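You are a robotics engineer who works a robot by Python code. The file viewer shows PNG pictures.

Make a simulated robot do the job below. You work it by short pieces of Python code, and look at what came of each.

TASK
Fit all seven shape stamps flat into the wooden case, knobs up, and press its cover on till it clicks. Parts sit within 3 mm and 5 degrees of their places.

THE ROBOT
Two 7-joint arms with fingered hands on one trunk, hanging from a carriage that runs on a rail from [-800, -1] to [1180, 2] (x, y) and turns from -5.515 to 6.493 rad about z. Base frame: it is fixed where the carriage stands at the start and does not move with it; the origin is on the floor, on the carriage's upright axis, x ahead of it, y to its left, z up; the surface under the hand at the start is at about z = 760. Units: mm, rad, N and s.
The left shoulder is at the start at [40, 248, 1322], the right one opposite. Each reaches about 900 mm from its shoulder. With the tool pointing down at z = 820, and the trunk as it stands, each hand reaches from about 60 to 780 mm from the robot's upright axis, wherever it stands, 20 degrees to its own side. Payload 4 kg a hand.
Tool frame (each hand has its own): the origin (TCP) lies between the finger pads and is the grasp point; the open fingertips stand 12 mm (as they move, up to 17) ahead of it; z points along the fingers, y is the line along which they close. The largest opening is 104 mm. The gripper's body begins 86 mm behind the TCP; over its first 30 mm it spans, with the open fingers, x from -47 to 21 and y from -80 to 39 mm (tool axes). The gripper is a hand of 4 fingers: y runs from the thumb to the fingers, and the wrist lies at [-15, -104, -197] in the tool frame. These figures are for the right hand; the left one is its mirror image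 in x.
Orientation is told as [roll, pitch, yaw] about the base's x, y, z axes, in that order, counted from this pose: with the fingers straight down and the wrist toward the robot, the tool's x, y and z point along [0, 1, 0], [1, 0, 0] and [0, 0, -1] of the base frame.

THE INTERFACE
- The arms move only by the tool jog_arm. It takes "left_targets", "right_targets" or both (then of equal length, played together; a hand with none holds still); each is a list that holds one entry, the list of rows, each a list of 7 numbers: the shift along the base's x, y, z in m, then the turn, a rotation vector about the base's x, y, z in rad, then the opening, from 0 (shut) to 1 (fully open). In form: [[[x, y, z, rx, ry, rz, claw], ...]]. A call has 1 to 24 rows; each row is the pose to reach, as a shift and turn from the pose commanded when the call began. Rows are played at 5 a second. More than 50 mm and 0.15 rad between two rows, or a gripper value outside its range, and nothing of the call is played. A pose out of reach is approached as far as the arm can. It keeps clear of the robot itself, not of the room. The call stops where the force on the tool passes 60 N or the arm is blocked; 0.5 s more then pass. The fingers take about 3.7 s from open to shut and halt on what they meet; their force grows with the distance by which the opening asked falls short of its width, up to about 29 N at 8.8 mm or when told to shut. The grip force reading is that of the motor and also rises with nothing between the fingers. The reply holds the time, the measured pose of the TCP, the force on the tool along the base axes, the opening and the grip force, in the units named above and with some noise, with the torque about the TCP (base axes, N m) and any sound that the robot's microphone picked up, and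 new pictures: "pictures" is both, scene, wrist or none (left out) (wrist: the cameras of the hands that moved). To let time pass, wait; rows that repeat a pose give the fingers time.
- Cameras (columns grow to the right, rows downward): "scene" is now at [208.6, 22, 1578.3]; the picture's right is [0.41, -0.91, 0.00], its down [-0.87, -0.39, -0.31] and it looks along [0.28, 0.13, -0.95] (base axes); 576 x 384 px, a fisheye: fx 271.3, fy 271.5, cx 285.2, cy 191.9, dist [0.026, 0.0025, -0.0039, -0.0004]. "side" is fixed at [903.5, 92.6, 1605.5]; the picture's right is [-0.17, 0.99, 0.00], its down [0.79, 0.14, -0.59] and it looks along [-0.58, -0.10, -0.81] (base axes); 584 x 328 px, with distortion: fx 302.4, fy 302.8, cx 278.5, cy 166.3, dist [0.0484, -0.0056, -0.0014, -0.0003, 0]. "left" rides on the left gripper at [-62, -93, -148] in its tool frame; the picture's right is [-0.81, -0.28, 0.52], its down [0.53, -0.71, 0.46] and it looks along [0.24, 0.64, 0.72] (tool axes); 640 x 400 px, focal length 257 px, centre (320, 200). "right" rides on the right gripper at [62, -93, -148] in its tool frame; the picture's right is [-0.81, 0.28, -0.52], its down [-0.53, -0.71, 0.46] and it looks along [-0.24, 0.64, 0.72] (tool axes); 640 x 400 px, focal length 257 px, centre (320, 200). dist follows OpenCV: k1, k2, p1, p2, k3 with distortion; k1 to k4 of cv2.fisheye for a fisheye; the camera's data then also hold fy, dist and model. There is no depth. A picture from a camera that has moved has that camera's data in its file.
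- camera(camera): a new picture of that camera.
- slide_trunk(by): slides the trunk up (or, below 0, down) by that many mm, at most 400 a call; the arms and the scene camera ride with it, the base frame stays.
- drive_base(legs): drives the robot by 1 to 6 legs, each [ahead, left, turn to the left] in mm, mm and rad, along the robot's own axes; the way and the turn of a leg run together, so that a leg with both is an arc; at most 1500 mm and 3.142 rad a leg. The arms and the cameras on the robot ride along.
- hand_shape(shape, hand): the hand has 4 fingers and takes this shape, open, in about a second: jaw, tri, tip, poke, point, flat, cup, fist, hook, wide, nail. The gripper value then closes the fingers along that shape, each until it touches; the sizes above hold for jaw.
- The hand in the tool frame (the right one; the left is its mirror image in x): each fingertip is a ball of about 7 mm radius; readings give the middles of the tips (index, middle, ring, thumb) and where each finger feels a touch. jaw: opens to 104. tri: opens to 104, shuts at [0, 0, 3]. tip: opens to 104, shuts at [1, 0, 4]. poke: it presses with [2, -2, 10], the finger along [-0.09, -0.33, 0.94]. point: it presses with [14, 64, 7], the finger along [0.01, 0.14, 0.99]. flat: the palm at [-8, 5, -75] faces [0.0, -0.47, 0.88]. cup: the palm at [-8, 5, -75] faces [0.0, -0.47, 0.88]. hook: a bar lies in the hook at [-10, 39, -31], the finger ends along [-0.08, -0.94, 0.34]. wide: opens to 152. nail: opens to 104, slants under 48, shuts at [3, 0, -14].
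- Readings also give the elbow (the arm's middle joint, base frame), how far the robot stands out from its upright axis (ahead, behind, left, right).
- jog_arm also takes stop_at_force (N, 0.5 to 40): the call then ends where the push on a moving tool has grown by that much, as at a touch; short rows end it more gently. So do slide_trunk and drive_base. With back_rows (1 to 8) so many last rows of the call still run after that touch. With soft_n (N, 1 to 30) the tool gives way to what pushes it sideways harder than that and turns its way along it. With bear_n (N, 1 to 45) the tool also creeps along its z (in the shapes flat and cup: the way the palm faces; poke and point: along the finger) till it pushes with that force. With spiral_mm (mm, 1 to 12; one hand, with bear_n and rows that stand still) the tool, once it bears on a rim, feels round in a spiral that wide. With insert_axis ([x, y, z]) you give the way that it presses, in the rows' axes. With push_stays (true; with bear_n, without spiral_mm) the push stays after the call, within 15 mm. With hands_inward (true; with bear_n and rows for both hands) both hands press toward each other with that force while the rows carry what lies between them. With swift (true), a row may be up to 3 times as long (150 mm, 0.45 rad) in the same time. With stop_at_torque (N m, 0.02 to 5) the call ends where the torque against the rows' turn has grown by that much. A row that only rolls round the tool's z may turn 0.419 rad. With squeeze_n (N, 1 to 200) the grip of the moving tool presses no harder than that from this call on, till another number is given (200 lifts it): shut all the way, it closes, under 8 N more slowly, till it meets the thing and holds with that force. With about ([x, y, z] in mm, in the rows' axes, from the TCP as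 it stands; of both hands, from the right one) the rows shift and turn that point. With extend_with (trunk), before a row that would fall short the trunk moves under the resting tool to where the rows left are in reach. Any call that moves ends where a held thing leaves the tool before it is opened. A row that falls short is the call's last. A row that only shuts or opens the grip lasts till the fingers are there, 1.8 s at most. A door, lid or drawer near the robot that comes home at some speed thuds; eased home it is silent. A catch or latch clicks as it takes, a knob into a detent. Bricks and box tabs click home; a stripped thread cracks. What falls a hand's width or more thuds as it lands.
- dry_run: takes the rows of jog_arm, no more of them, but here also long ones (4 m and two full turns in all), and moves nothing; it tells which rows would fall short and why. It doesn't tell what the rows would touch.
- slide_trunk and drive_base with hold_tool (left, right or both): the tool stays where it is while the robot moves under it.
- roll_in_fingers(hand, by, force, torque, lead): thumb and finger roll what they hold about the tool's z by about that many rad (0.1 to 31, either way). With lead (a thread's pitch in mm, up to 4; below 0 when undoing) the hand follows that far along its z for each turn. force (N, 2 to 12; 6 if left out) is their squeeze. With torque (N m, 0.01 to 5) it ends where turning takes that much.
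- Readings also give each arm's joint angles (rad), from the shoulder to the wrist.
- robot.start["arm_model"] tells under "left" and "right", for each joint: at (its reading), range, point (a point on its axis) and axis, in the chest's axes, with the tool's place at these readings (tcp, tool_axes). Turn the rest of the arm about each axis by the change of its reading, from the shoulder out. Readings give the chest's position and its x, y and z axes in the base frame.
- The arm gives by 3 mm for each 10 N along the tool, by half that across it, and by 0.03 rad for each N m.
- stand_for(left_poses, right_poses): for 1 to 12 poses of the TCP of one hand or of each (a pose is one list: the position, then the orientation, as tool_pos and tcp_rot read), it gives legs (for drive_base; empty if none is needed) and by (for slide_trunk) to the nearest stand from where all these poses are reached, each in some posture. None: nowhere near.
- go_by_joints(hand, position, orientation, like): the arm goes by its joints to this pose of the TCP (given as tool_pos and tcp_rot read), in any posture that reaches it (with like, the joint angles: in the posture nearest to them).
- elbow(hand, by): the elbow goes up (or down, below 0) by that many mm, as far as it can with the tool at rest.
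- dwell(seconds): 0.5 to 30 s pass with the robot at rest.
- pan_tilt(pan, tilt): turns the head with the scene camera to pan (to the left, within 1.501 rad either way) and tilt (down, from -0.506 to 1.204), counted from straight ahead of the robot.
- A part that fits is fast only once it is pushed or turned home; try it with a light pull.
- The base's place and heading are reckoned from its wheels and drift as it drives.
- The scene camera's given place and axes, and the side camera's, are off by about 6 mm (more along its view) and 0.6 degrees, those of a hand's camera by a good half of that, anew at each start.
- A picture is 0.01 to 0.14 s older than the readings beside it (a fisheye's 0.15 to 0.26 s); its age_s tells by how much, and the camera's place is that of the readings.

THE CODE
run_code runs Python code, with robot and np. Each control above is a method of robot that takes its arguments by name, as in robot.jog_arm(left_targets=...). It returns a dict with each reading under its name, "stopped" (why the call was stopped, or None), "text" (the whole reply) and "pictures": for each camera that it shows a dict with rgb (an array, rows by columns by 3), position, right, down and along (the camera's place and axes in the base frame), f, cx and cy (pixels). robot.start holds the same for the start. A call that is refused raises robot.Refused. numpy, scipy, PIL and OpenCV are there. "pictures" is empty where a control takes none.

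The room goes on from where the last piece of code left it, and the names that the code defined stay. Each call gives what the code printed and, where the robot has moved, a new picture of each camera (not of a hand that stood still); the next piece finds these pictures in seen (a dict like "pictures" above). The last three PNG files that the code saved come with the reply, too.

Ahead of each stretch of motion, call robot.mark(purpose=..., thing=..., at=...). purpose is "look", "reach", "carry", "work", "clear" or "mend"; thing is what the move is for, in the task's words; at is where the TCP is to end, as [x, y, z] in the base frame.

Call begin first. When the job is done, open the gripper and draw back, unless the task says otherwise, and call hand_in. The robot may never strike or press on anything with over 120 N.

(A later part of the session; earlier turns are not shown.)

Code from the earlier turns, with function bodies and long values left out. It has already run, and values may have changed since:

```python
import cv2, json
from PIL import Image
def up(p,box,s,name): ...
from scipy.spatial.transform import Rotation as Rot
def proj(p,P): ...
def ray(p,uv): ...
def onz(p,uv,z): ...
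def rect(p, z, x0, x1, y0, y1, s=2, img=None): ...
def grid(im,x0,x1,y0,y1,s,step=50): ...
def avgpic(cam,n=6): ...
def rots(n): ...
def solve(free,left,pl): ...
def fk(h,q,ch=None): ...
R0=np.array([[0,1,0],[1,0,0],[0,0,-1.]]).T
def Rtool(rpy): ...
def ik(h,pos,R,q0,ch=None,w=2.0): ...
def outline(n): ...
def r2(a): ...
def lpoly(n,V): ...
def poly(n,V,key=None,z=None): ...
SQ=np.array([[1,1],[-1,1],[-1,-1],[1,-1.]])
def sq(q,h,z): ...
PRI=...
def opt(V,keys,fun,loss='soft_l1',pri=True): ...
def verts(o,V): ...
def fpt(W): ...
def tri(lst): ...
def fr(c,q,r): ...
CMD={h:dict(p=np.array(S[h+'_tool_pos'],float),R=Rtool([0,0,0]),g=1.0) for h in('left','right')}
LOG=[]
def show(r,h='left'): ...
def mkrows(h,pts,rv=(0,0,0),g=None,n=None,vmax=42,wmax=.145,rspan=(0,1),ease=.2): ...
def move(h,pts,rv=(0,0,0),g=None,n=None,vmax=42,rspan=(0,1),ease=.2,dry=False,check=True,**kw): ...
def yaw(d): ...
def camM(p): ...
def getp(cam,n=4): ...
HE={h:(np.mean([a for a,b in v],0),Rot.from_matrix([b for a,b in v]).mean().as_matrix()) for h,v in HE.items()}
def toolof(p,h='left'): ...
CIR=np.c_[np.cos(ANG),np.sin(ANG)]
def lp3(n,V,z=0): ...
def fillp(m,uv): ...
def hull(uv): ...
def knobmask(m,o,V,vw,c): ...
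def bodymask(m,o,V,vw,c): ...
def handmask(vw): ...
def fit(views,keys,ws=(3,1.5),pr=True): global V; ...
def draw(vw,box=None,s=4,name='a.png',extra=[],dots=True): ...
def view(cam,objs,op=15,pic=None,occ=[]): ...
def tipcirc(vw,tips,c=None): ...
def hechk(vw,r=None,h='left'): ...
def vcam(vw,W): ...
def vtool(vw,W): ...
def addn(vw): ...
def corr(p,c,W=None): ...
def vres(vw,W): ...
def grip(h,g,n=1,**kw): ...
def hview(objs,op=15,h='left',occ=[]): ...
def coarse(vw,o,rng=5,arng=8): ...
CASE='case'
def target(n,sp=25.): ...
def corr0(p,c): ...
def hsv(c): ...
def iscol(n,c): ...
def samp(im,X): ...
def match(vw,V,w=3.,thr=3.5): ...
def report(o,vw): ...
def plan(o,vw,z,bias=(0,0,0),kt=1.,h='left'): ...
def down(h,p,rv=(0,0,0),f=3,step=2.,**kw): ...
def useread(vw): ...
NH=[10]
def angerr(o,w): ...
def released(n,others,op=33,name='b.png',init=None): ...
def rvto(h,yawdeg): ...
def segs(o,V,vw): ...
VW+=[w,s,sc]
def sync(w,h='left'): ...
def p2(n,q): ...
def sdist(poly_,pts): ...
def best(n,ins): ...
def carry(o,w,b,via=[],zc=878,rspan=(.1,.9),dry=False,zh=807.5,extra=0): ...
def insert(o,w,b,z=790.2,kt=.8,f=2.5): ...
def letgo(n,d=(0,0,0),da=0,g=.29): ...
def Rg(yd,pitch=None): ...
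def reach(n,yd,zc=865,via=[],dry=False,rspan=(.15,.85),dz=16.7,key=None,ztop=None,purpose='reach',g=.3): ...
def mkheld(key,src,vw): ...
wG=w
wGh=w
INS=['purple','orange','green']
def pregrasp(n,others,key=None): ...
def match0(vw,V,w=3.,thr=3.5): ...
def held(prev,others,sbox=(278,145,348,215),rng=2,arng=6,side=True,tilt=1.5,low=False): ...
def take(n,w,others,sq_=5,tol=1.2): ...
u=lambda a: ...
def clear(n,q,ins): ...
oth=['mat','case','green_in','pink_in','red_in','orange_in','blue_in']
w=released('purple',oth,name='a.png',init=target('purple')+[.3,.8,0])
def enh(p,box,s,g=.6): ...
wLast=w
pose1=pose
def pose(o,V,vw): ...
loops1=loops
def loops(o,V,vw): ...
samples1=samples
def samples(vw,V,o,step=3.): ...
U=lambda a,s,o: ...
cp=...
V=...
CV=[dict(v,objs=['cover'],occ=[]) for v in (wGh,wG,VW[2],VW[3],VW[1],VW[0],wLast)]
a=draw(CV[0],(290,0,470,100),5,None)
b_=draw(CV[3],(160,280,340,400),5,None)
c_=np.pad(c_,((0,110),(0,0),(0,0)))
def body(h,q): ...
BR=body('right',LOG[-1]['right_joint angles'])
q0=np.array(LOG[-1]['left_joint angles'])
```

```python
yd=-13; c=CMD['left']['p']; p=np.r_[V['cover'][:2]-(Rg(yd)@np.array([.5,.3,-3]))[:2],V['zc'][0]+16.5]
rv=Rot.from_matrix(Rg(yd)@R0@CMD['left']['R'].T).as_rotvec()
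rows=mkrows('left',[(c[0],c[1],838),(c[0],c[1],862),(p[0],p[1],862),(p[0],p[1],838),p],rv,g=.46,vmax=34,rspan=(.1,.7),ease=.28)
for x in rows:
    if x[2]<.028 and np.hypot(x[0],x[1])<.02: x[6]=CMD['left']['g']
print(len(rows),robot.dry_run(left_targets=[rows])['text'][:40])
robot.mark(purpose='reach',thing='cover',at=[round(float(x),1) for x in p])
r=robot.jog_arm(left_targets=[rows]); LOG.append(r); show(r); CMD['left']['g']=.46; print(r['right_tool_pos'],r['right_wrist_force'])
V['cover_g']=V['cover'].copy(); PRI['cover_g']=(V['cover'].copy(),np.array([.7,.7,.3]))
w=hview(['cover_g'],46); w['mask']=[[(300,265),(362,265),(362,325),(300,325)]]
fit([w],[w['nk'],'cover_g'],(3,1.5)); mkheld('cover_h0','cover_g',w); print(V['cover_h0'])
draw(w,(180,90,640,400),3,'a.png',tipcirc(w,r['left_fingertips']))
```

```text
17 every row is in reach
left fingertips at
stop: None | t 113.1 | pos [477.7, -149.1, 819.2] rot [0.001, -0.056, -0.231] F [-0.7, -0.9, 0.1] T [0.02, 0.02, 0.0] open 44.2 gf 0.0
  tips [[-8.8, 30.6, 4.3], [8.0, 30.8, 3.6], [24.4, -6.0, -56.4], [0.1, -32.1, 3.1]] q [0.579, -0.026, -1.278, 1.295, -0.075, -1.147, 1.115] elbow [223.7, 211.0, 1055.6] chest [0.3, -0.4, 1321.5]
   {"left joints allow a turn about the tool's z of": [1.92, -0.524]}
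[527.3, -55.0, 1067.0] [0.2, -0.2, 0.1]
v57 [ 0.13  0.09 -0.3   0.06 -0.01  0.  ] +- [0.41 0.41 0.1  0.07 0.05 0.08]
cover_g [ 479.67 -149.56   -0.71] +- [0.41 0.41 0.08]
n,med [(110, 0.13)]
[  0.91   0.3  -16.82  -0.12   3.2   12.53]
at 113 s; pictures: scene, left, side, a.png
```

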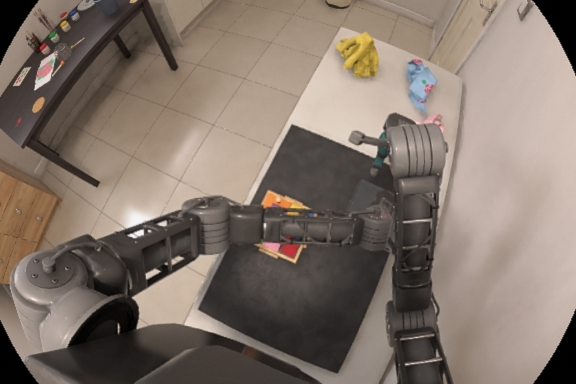

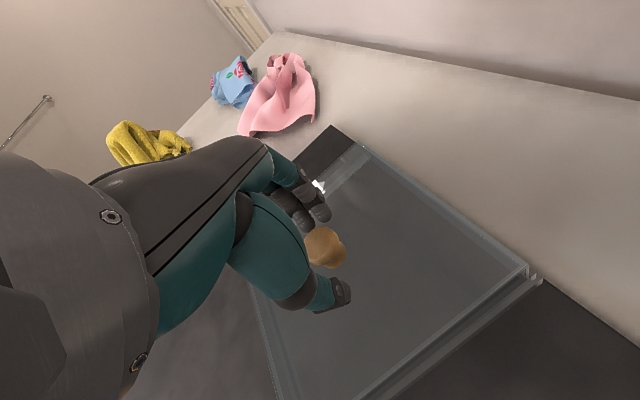

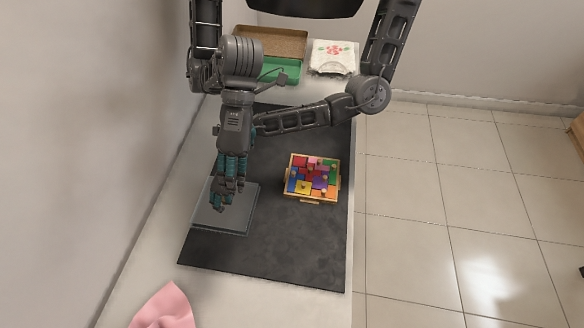

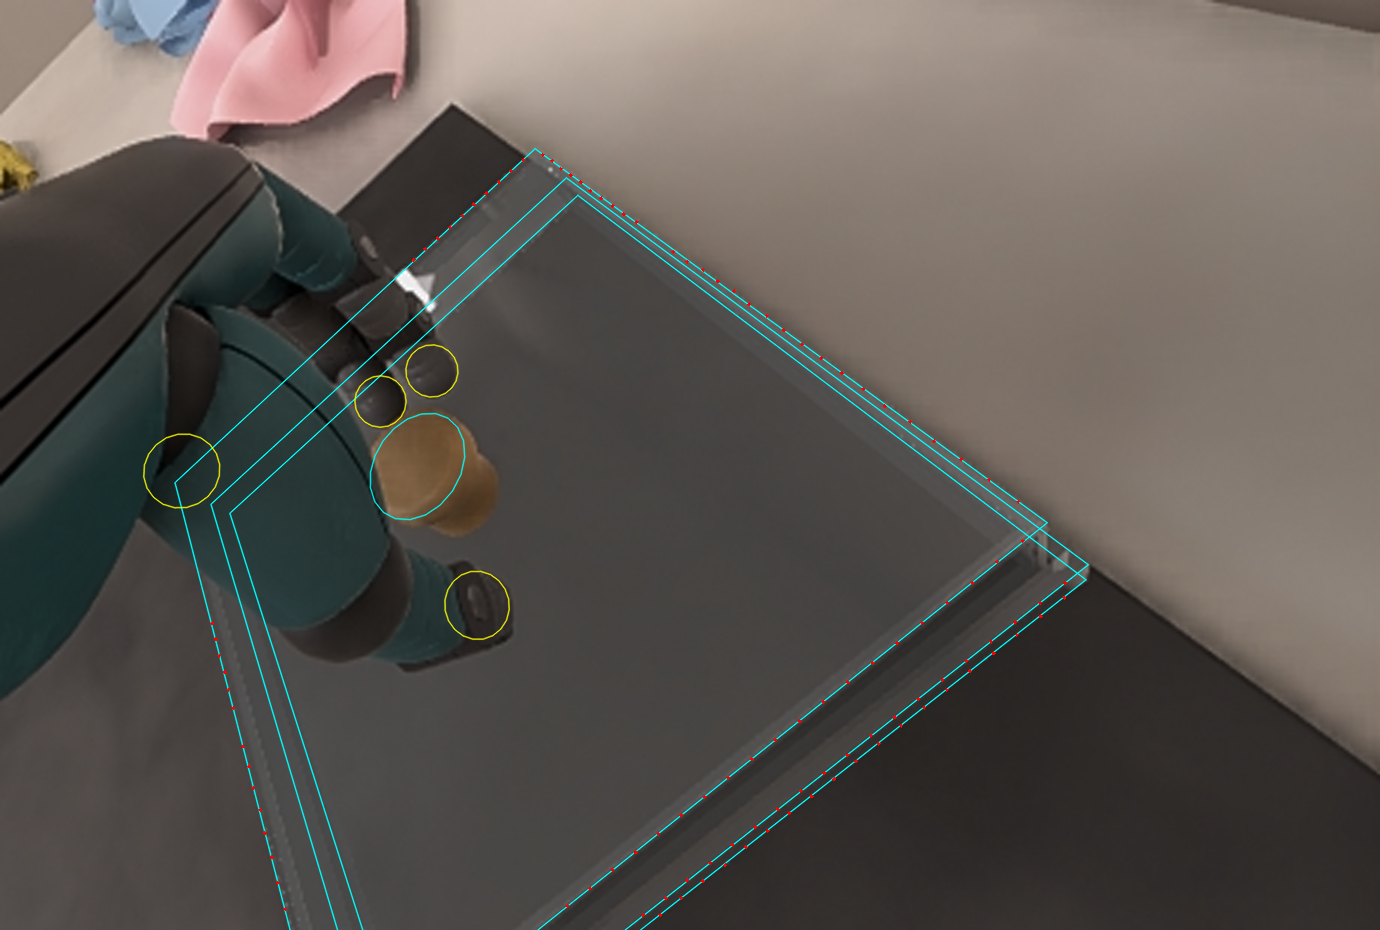

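```python
wC=w; wC['objs']=['cover']; fit(CV+[wC],[wC['nk'],'cover','zc','cdim'],(1.5,1.2)); mkheld('cover_h0','cover',wC)
sE=getp('side',6)
r=grip('left',0.0,n=2,squeeze_n=10)
def heldc(prev,others=[],ws=(4,2.5,1.5,1.2),tilt=3,box=(180,90,640,400)):
    NH[0]+=1; o='cover_h%d'%NH[0]; V[o]=V[prev].copy(); PRI[o]=(V[prev].copy(),np.array([2,2,2,tilt,tilt,10.]))
    w=hview([o],20); w['mask']=[[(300,255),(352,255),(352,305),(290,310),(270,300)]]
    fit([w],[o],ws); t,R=pose(o,V,w); print('cover at',t,'tilt',np.degrees(R[:2,2]),'ang %.2f'%np.degrees(np.arctan2(R[1,0],R[0,0]))); draw(w,box,3); return o,w
o,w=heldc('cover_h0')
```

```text
v57 [ 0.52  0.61 -0.18  0.06  0.01  0.  ] +- [0.09 0.11 0.13 0.07 0.06 0.04]
cover [ 479.81 -149.12   -0.7 ] +- [0.07 0.06 0.03]
zc [802.45] +- [0.08]
cdim [83.32 87.57 23.19 33.2 ] +- [0.05 0.07 0.12 0.12]
n,med [(176, 0.11), (62, 0.13), (38, 0.11), (82, 0.29), (91, 0.21), (63, 0.16), (110, 0.21), (110, 0.12)]
stop: None | t 114.9 | pos [477.7, -149.3, 819.1] rot [0.001, -0.056, -0.231] F [0.3, -0.5, 0.0] T [-0.05, 0.02, 0.01] open 17.7 gf 9.7
  tips [[-9.0, 14.9, 4.0], [8.9, 16.2, 4.2], [24.3, -7.0, -61.8], [-0.4, -15.9, 3.3]] q [0.579, -0.026, -1.276, 1.295, -0.075, -1.147, 1.115] elbow [224.0, 208.8, 1052.4] chest [0.2, -0.4, 1321.5]
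   {'left_mean force': [0.2, 0.2, 0.15], 'left_touch': [[-7.0, 12.9, -1.3], [6.2, 12.3, 1.3], None, [-0.8, -12.1, -1.6]], 'right_mean force': [-0.11, 0.05, 0.06], "left joints allow a turn about the tool's z of": [1.92, -0.524]}
cover_h40 [  0.29   1.31 -16.05  -1.75   3.5   12.99] +- [0.05 0.08 0.12 0.14 0.07 0.04]
n,med [(110, 0.15)]
cover at [ 479.29 -148.65  803.05] tilt [0.67 1.61] ang -0.26
at 115 s; pictures: scene, left, side, a.png
```

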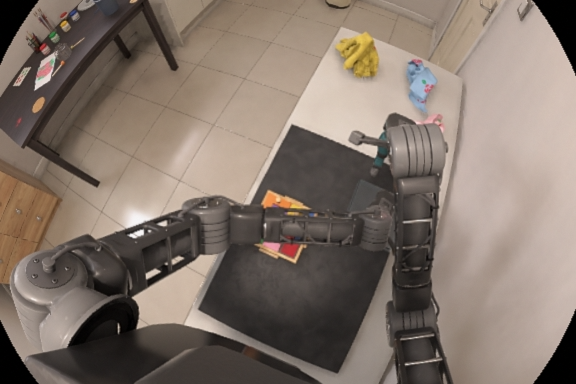

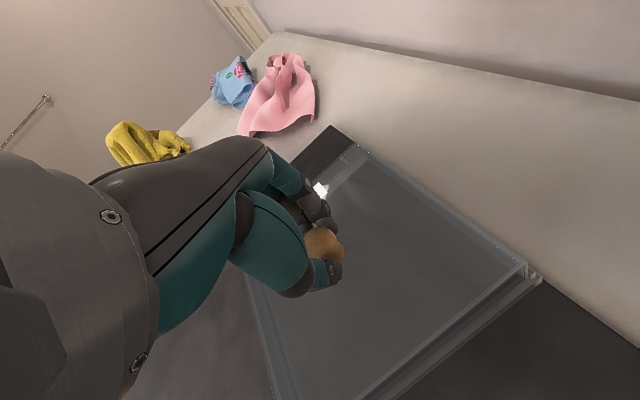

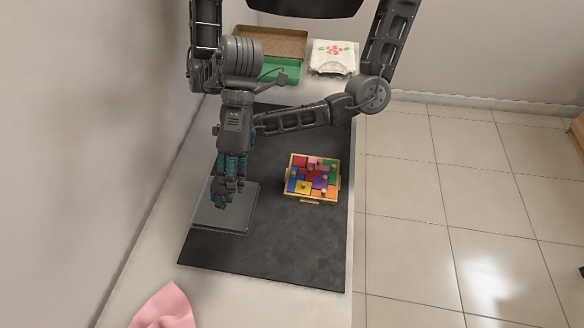

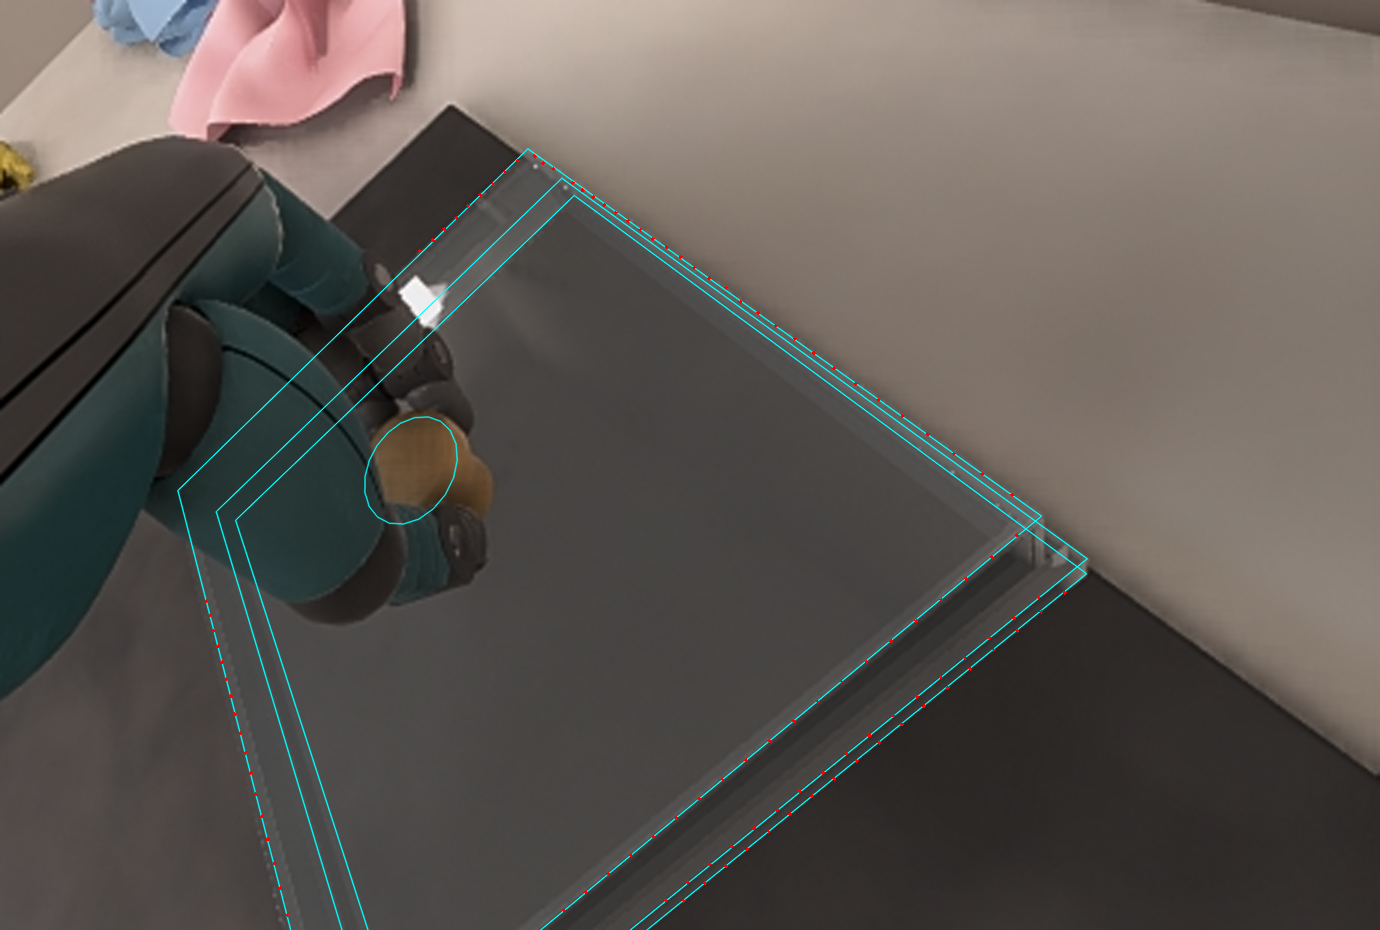

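```python
sync(w); c=CMD['left']['p'].copy(); off=np.r_[V['cover'][:2],802.5]-c; p=np.r_[V['case'][:2]-off[:2],855]
pts=[(c[0],c[1],846),(445,-100,888),(p[0],p[1],896),(p[0],p[1],878),p]
rows=mkrows('left',pts,yaw(.6),vmax=28,ease=.3); q=np.array(LOG[-1]['left_joint angles']); dm=[]
for x in rows:
    P=c+np.array(x[:3])*1000; q,e=ik('left',P,CMD['left']['R'],q); BL=body('left',q)
    dm.append((np.linalg.norm(BL[:,None,:3]-BR[None,:,:3],axis=2)-BL[:,None,3]-BR[None,:,3]).min()); print(P,round(dm[-1]),'bottom',round(P[2]-50),'lead y',round(P[1]+88))
assert min(dm)>15
robot.mark(purpose='carry',thing='cover',at=[round(float(p[0]),1),round(float(p[1]),1),830])
r=move('left',pts,yaw(.6),vmax=28,ease=.3); print(r['right_tool_pos'],r['right_wrist_force'])
V['cover_hA']=V['cover_h0'].copy(); w=hview(['mat','case','cover_hA'],20); draw(w,(180,90,640,400),3,dots=False); up(w['pic'],(180,90,640,400),3,'b.png')
```

```text
[ 477.79 -149.61  821.41] 63 bottom 771 lead y -62
[ 477.31 -148.88  828.41] 57 bottom 778 lead y -61
[ 475.24 -145.74  839.52] 49 bottom 790 lead y -58
[ 470.16 -138.06  853.11] 40 bottom 803 lead y -50
[ 461.4  -124.8   867.02] 35 bottom 817 lead y -37
[ 448.85 -104.87  877.48] 37 bottom 827 lead y -17
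[435.35 -82.51 883.48] 42 bottom 833 lead y 5
[421.8  -59.69 887.26] 52 bottom 837 lead y 28
[408.27 -36.67 889.74] 64 bottom 840 lead y 51
[394.77 -13.56 891.35] 75 bottom 841 lead y 74
[381.29   9.6  892.36] 90 bottom 842 lead y 98
[367.82  32.78 893.02] 108 bottom 843 lead y 121
[354.35  55.96 893.22] 128 bottom 843 lead y 144
[341.35  78.32 892.58] 150 bottom 843 lead y 166
[330.81  96.46 890.01] 169 bottom 840 lead y 184
[328.6  100.26 876.17] 180 bottom 826 lead y 188
[328.6  100.26 864.41] 186 bottom 814 lead y 188
[328.6  100.26 857.35] 191 bottom 807 lead y 188
[328.6  100.26 855.  ] 192 bottom 805 lead y 188
stop: None | t 119.2 | pos [328.6, 102.0, 854.7] rot [-0.004, -0.059, -0.224] F [-1.3, -0.2, -1.4] T [-0.02, -0.05, 0.0] open 18.4 gf 9.8
  tips [[-8.2, 14.7, 3.0], [8.9, 16.2, 4.2], [24.6, -3.4, -67.0], [-0.4, -15.9, 3.3]] q [0.258, 0.855, -1.246, 2.257, -0.159, -1.199, 1.222] elbow [109.5, 474.1, 1098.1] chest [0.3, -0.5, 1321.9]
   {'left_touch': [[-5.8, 12.1, 0.1], [7.5, 12.5, 1.3], None, [0.2, -11.9, -2.7]], "left joints allow a turn about the tool's z of": [5.061, -1.745]}
[527.4, -55.2, 1066.8] [0.1, 0.2, 0.1]
at 119 s; pictures: scene, left, side, a.png, b.png
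```

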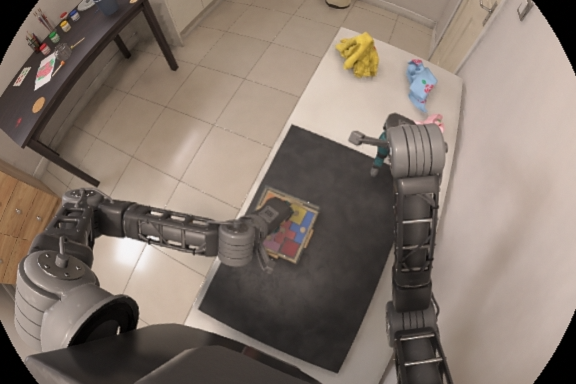

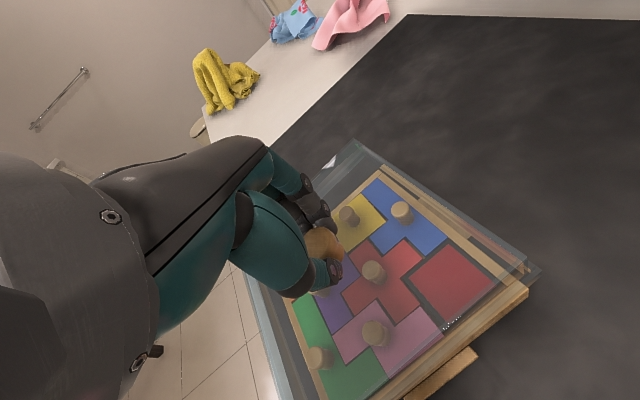

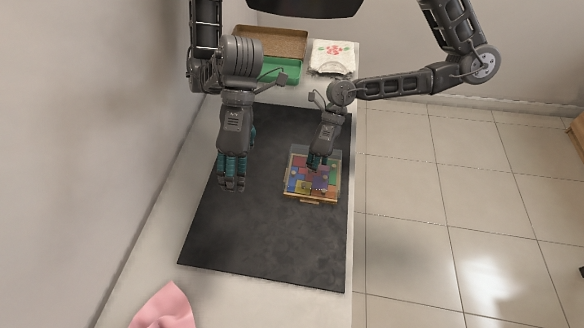

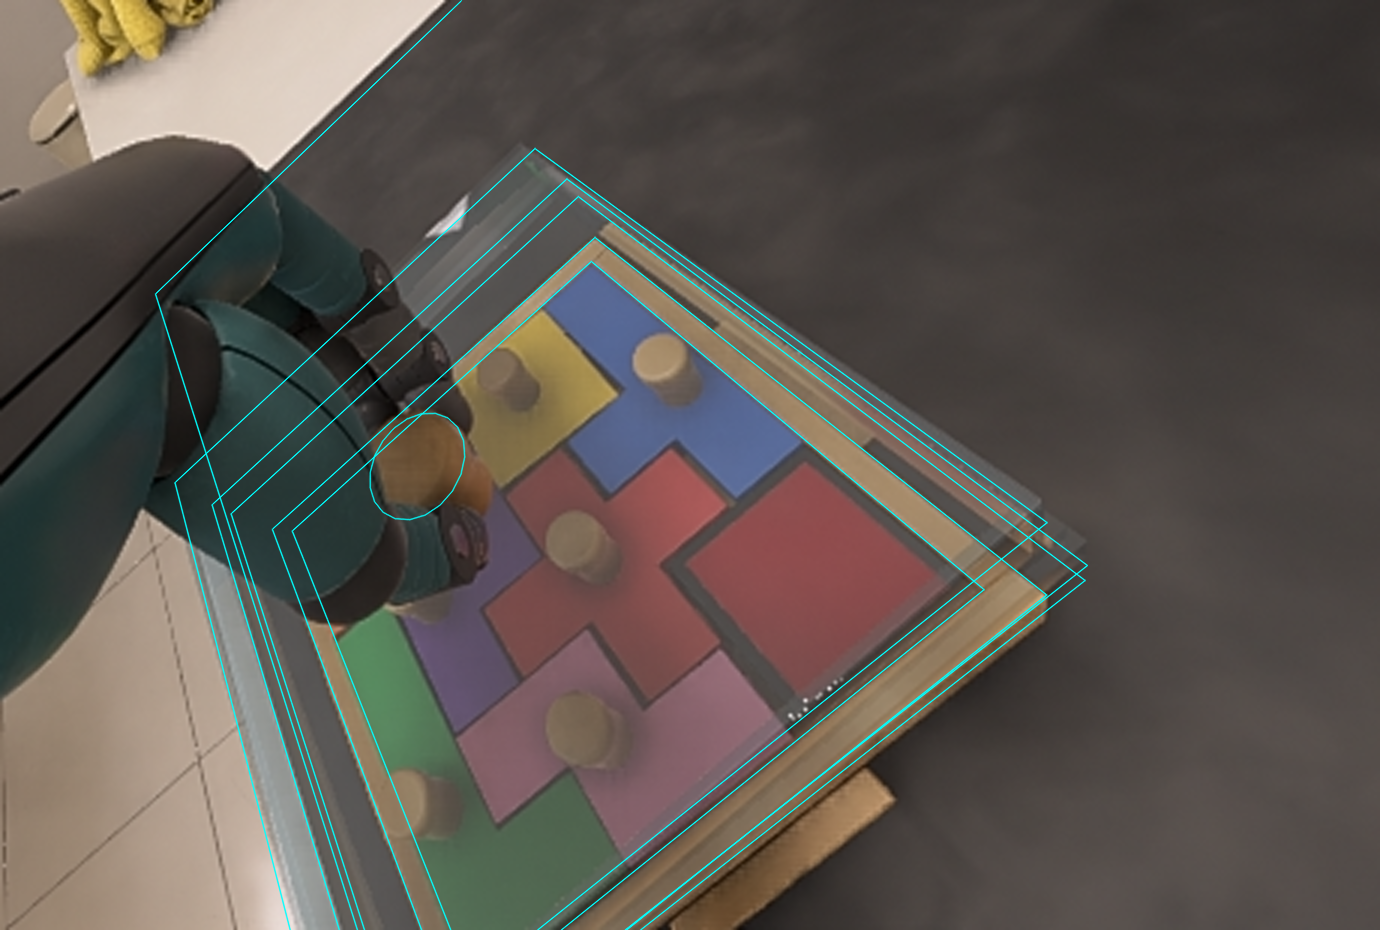

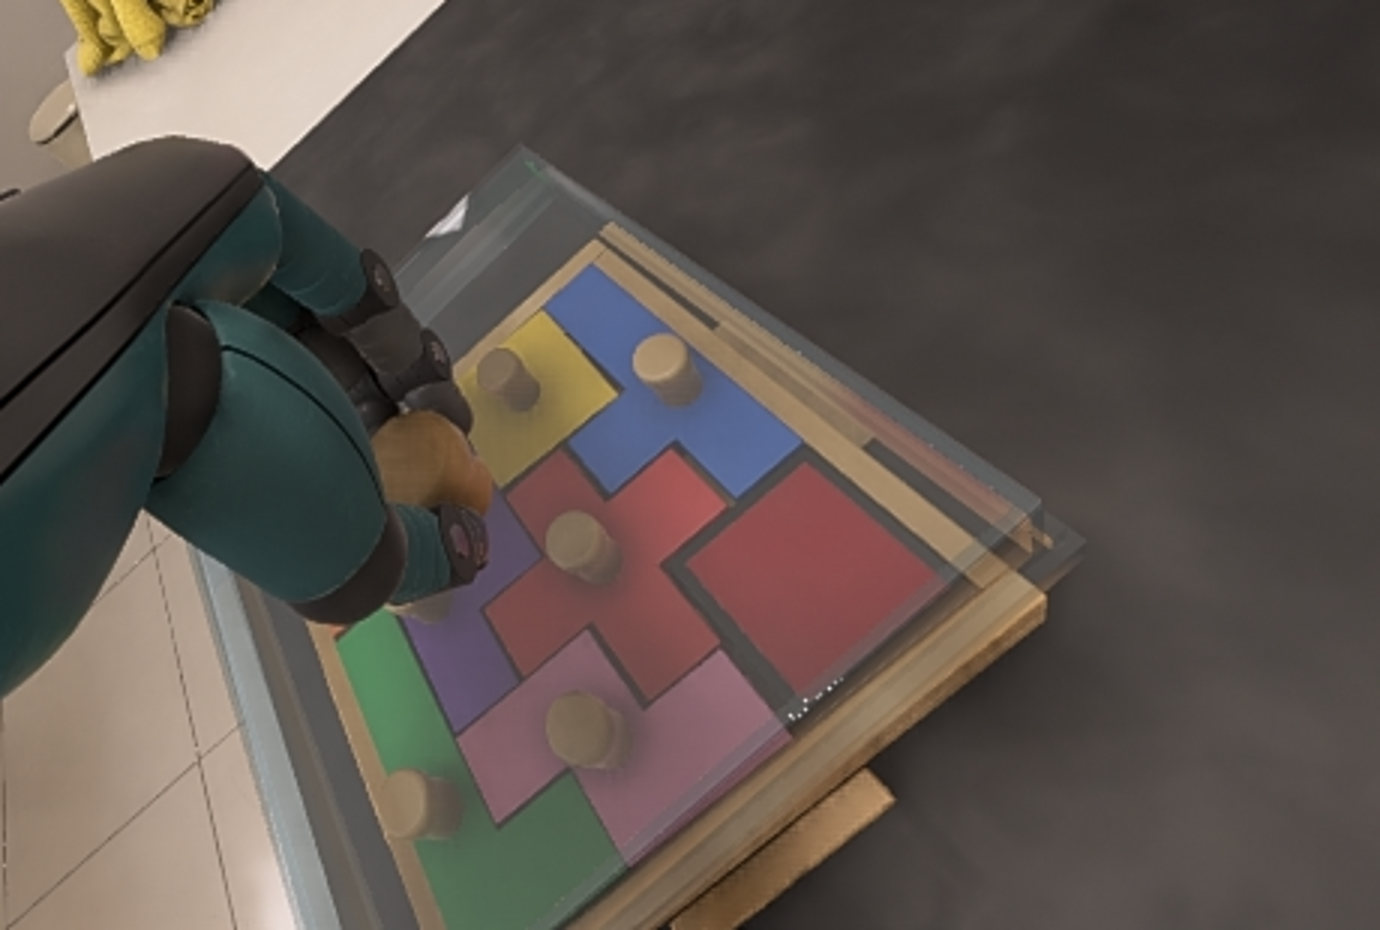

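```python
w['objs']=['mat','case']; fit([w],[w['nk']],(2,1.2)); mC=w['m']
o='cover_hA'; PRI[o]=(V['cover_h0'].copy(),np.array([1.5,1.5,1.5,5,5,10.]))
pu=U([(521,144),(1041,497),(1087,541)],3,(180,90)); lu=U([(187,545),(285,928)],3,(180,90))
def f0(W):
    c=corr(w['pic'],W['c_left'],W); P=proj(c,np.concatenate(loops(o,W,w))[[3,2,6,0,1]]); d=P[4]-P[3]; n=np.array([-d[1],d[0]])/np.linalg.norm(d)
    return np.r_[(P[:3]-pu).ravel(),(lu-P[3])@n]/.4
V,sd=opt(V,[o],f0); print(V[o],sd[o],f0(V))
w['objs']=['mat','case',o]; w['mask']=[[(300,255),(352,255),(352,305),(290,310),(270,300)]]
fit([w],[w['nk'],o],(1.2,1.0))
def repc(o,w):
    t,R=pose(o,V,w); print('cover z %.1f'%t[2],'tilt',np.degrees(R[:2,2]),'top err',t[:2]-V[CASE][:2],'skirt err',(t-33*R[:,2])[:2]-V[CASE][:2],'ang err %.2f'%(np.degrees(np.arctan2(R[1,0],R[0,0]))-V[CASE][2]))
repc(o,w)
s=view('side',[o]); s['tool']=vtool(w,V); sc=view('scene',[o]); sc['tool']=vtool(w,V)
draw(w,(220,120,560,400),4)
Image.fromarray(np.hstack([draw(s,(275,135,350,210),11,None),draw(sc,(238,180,328,270),9,None)[:810].repeat(1,0) if False else np.pad(draw(sc,(238,180,328,270),9,None),((0,15),(0,0),(0,0)))])).save('b.png')
```

```text
v59 [ 0.48 -0.44 -0.54  0.06 -0.02 -0.  ] +- [0.04 0.06 0.08 0.02 0.03 0.03]
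n,med [(227, 0.13)]
[  0.88   0.82 -13.58  -1.77   3.87  13.75] [0.28 0.25 0.31 0.36 0.22 0.14] [ 0.38  0.12 -0.47 -0.23  0.24  0.37 -0.4   0.72]
v59 [ 0.48 -0.44 -0.54  0.06 -0.02 -0.  ] +- [0.04 0.06 0.08 0.02 0.03 0.03]
cover_hA [  0.38   1.31 -13.56  -2.75   3.36  13.93] +- [0.05 0.08 0.13 0.15 0.08 0.04]
n,med [(326, 0.13)]
cover z 841.0 tilt [0.62 2.79] top err [0.02 1.72] skirt err [-0.33  0.12] ang err 1.00
at 119 s; pictures: a.png, b.png
```

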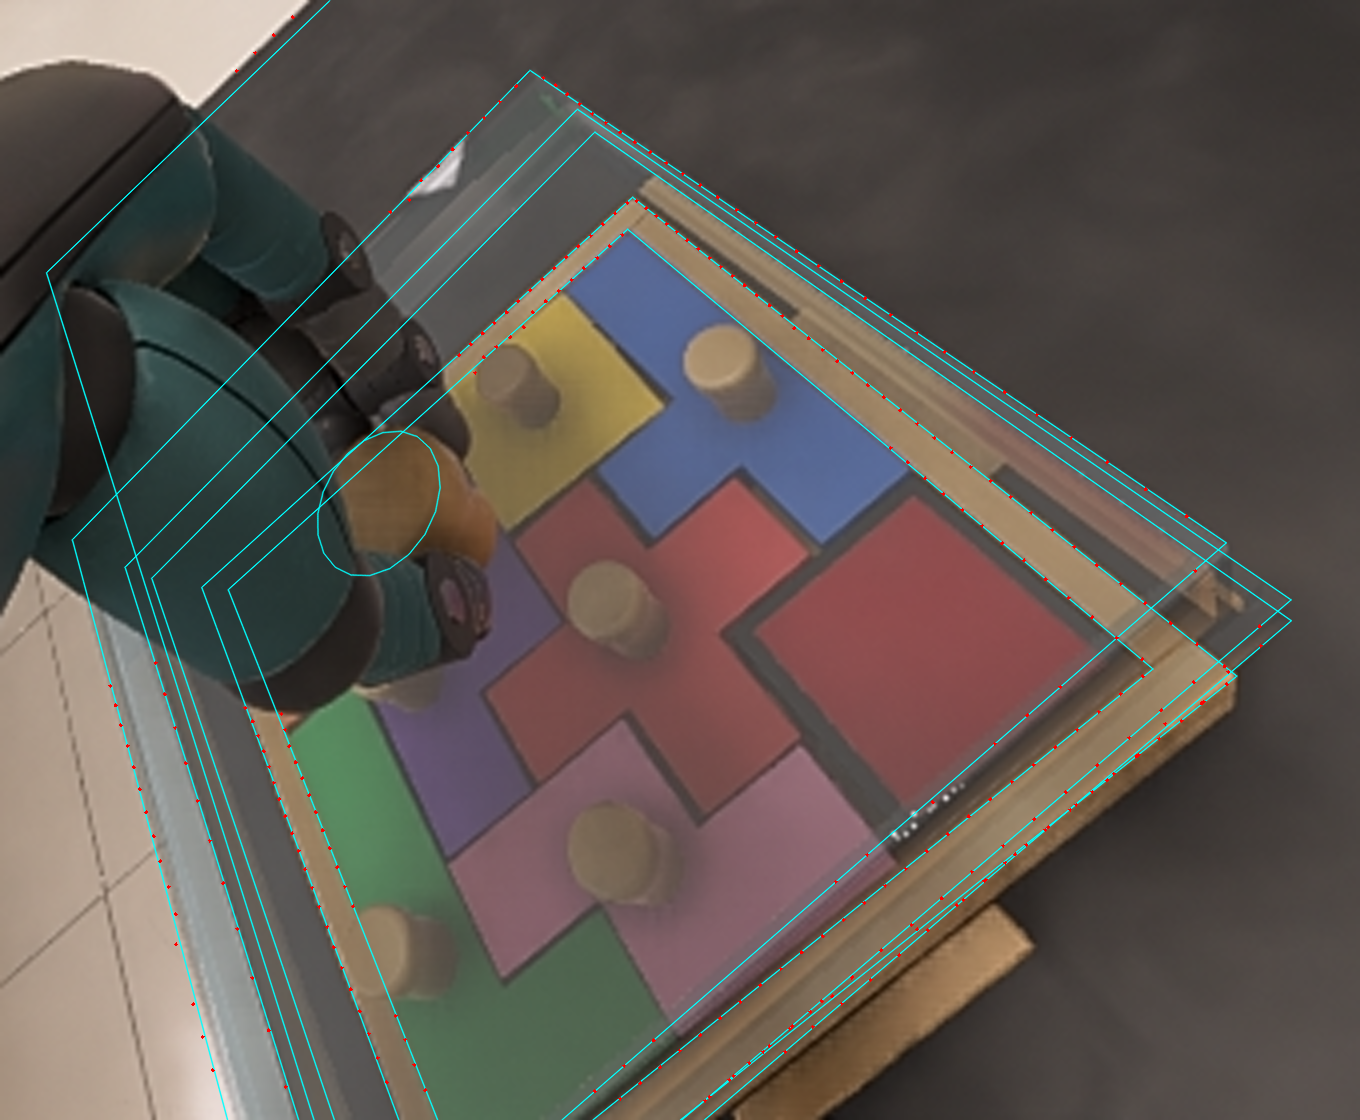

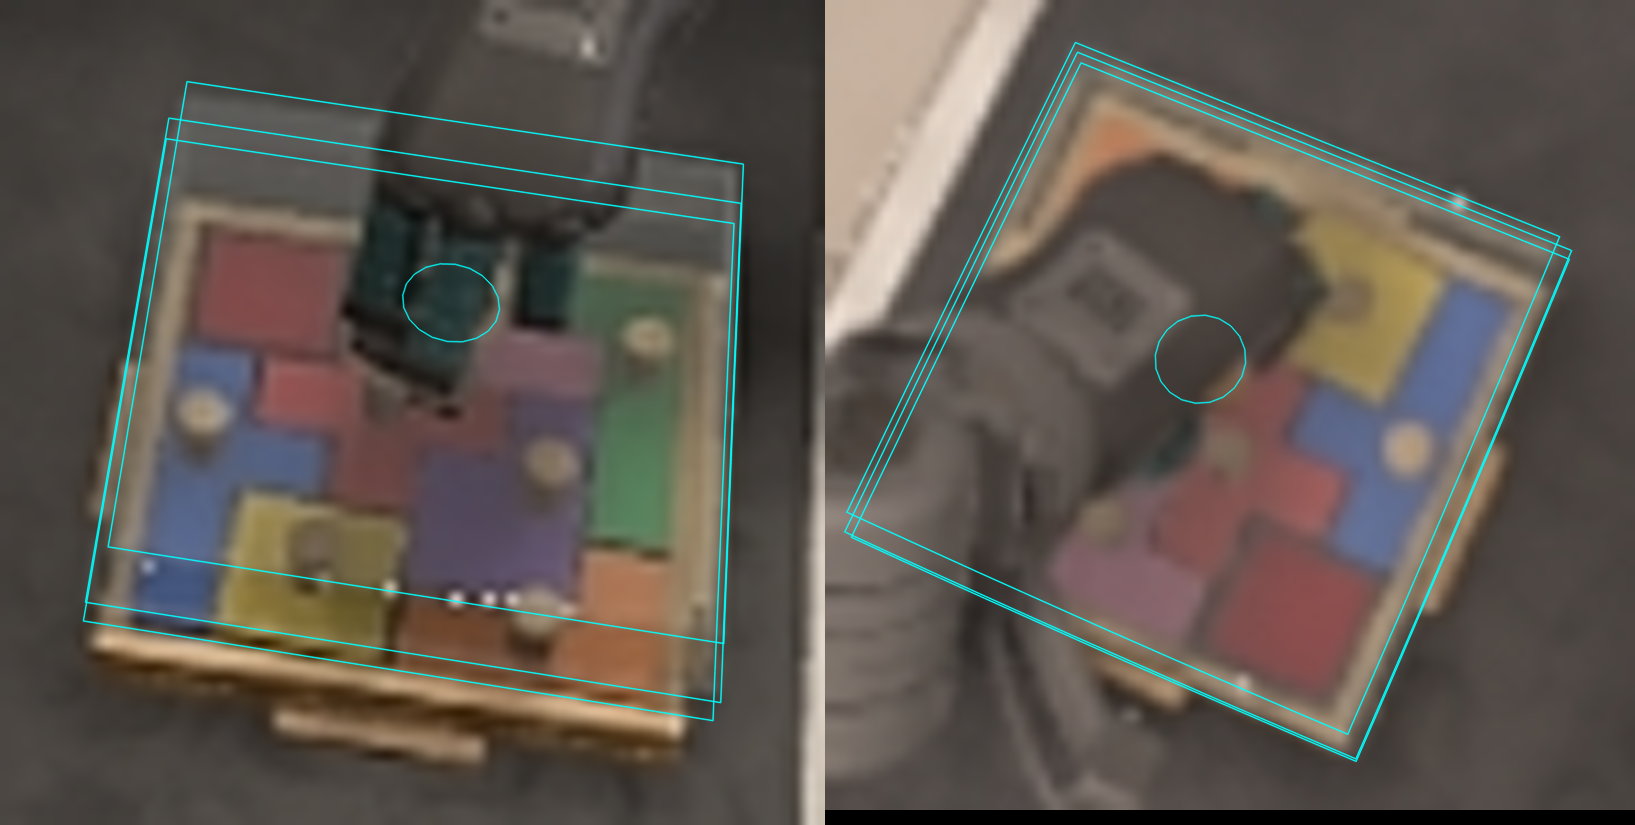

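```python
def crop(vw,cx,cy,hw=20,s=10,ov=None):
    box=(cx-hw,cy-hw,cx+hw,cy+hw); a=vw['pic']['rgb'][box[1]:box[3],box[0]:box[2]].astype(float); lo,hi=np.percentile(a,[1,99]); a=np.clip((a-lo)/(hi-lo),0,1)**.8*255
    a=cv2.resize(a.astype(np.uint8),None,fx=s,fy=s,interpolation=cv2.INTER_CUBIC)
    if ov:
        c=corr(vw['pic'],V['c_'+vw['cam']]); t,R=pose(ov,V,vw)
        for l in loops(ov,V,vw)+[np.c_[CIR*11,np.zeros(20)]@R.T+t]:
            for p_,q_ in zip(l,np.roll(l,-1,0)):
                for u in (proj(c,np.linspace(p_,q_,90 if len(l)==4 else 2))-box[:2]+.5)*s-.5:
                    if 0<u[0]<a.shape[1] and 0<u[1]<a.shape[0]: cv2.circle(a,(int(round(u[0])),int(round(u[1]))),1,(0,255,255),-1)
    return a
CC=[(324,248),(358,150),(528,270),(375,380)]
Image.fromarray(np.vstack([np.hstack([crop(v,*c_,ov=k) for c_ in CC]) for v,k in((wC,'cover'),(w,o),(w,None))])).save('a.png')
```

```text
at 119 s; pictures: a.png
```

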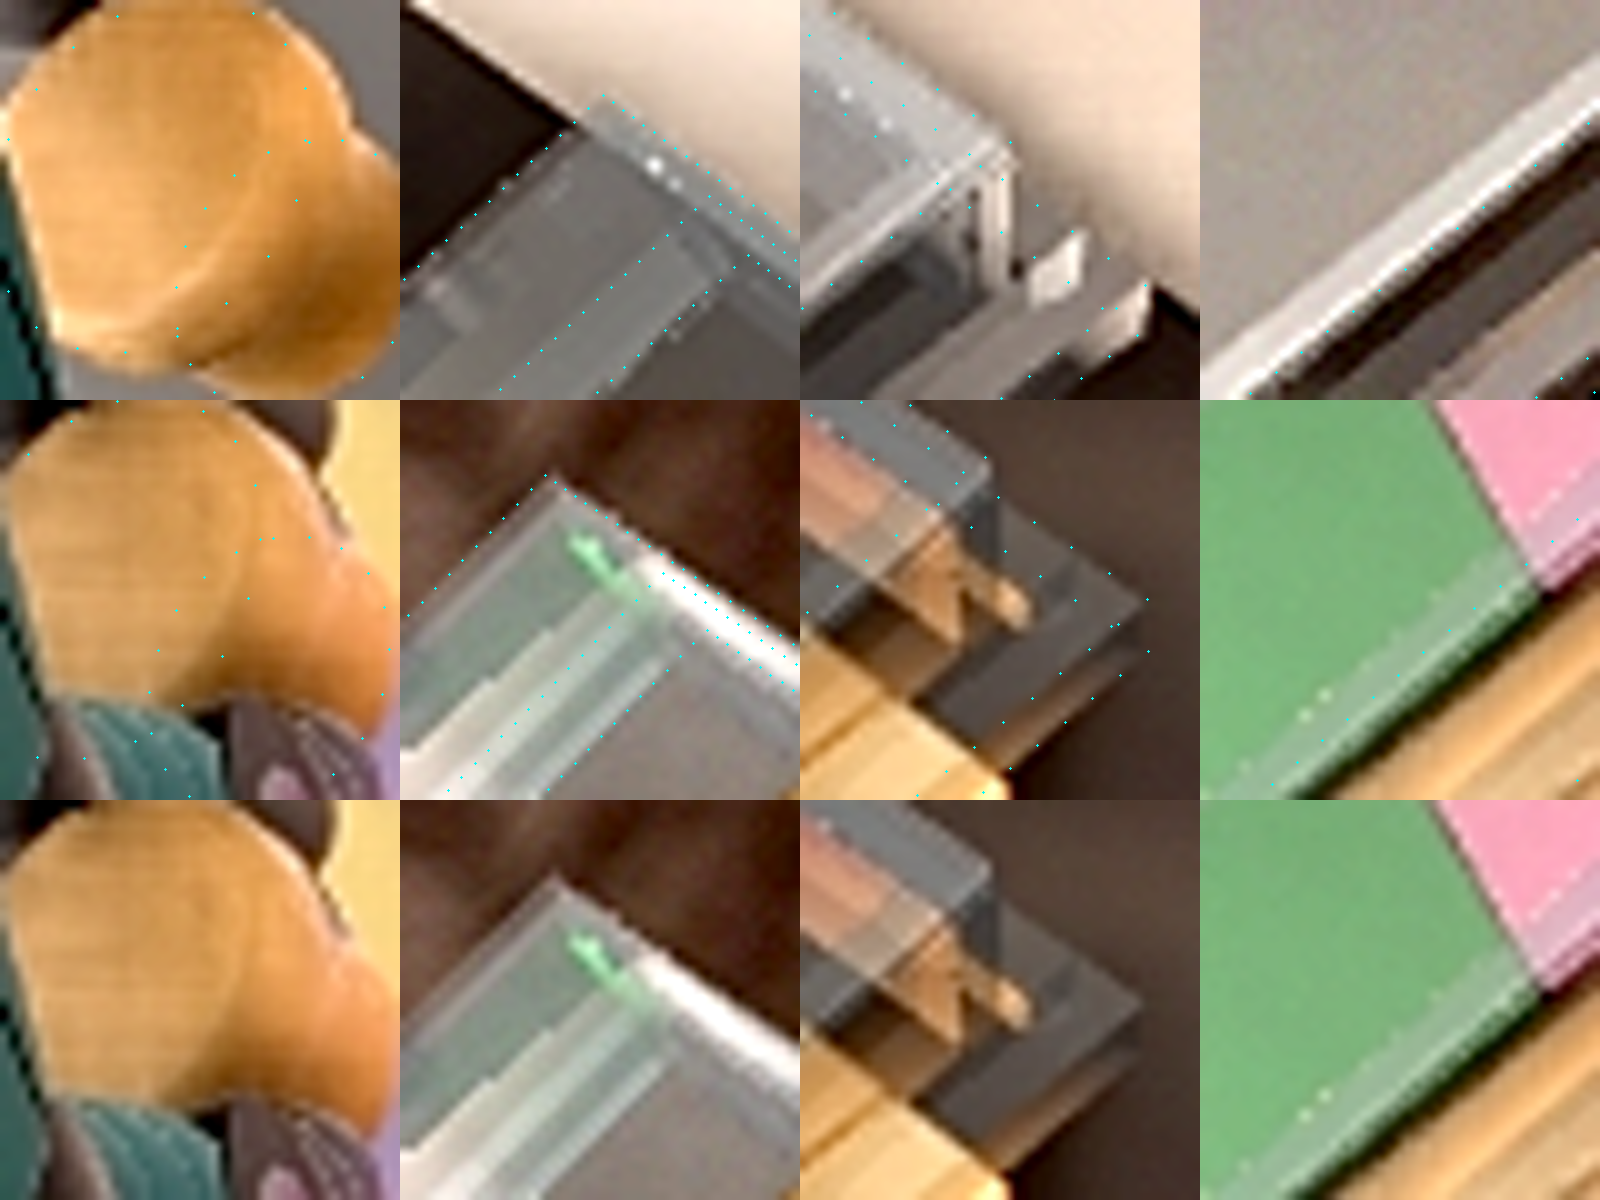

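```python
def knobuv(o,W,vw):
    t,R=pose(o,W,vw); return proj(corr(vw['pic'],W['c_left'],W),np.array([t,t+R[:,2]*19]))
k0=knobuv('cover',V,wC)
pu=np.array([U((155,74),10,(338,130)),U((190,66),10,(508,250)),U((342,203),10,(508,250))]); su=U([(90,398),(398,140)],10,(355,360))
def only(vw,o,idx):
    vw['m']=[(k,I,F,uv,nn) if k!=o else (k,*[x[np.isin(I,idx)] for x in(I,F,uv,nn)]) for k,I,F,uv,nn in vw['m']]
def f1(W):
    c=corr(w['pic'],W['c_left'],W); P=proj(c,np.concatenate(loops(o,W,w))[[3,2,6,1,2]]); d=P[4]-P[3]; n=np.array([-d[1],d[0]])/np.linalg.norm(d)
    return np.r_[(P[:3]-pu).ravel(),(su-P[3])@n,(knobuv(o,W,w)-k0-[-1.6,-.2]).ravel()]
V[o]=np.array([.88,.82,-14.5,-1.77,3.87,13.75]); s['mask']=[[(305,120),(338,120),(338,175),(305,175)]]
for ws in (2,1.2):
    match(w,V,ws); only(w,o,[0,2,3]); match(s,V,1.5,thr=2); only(s,o,[1])
    V,sd=opt(V,[o,w['nk']],lambda W:np.concatenate([vres(w,W)/.35,vres(s,W)/.3]+[f1(W)/.4]*6))
    print(V[o],sd[o],f1(V),np.median(np.abs(vres(w,V))),vres(s,V)); repc(o,w)
Image.fromarray(np.hstack([draw(s,(275,135,350,210),11,None),np.pad(draw(w,(225,125,555,400),3,None),((0,0),(0,0),(0,0)))])).save('a.png')
```

```text
[  0.33   0.4  -14.73  -1.16   2.46  14.25] [0.06 0.06 0.09 0.1  0.09 0.04] [-0.32  0.61  1.27  0.06 -0.06  0.2   0.25  0.99  0.4   0.09 -0.09  0.52] 0.13406451238757175 [ 0.22 -0.03 -0.12 -0.06  0.11]
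cover z 839.8 tilt [-0.61  1.44] top err [-0.15  0.83] skirt err [0.21 0.  ] ang err 1.39
[  0.31   0.46 -14.6   -1.28   2.19  14.25] [0.06 0.06 0.08 0.11 0.07 0.03] [-0.69  0.18  1.2   0.15 -0.19  0.07  0.11  0.87  0.26  0.1  -0.26  0.65] 0.12329945007869932 [ 0.1  -0.02 -0.15 -0.02  0.17]
cover z 839.9 tilt [-0.84  1.62] top err [-0.16  0.89] skirt err [ 0.32 -0.04] ang err 1.39
at 119 s; pictures: a.png
```

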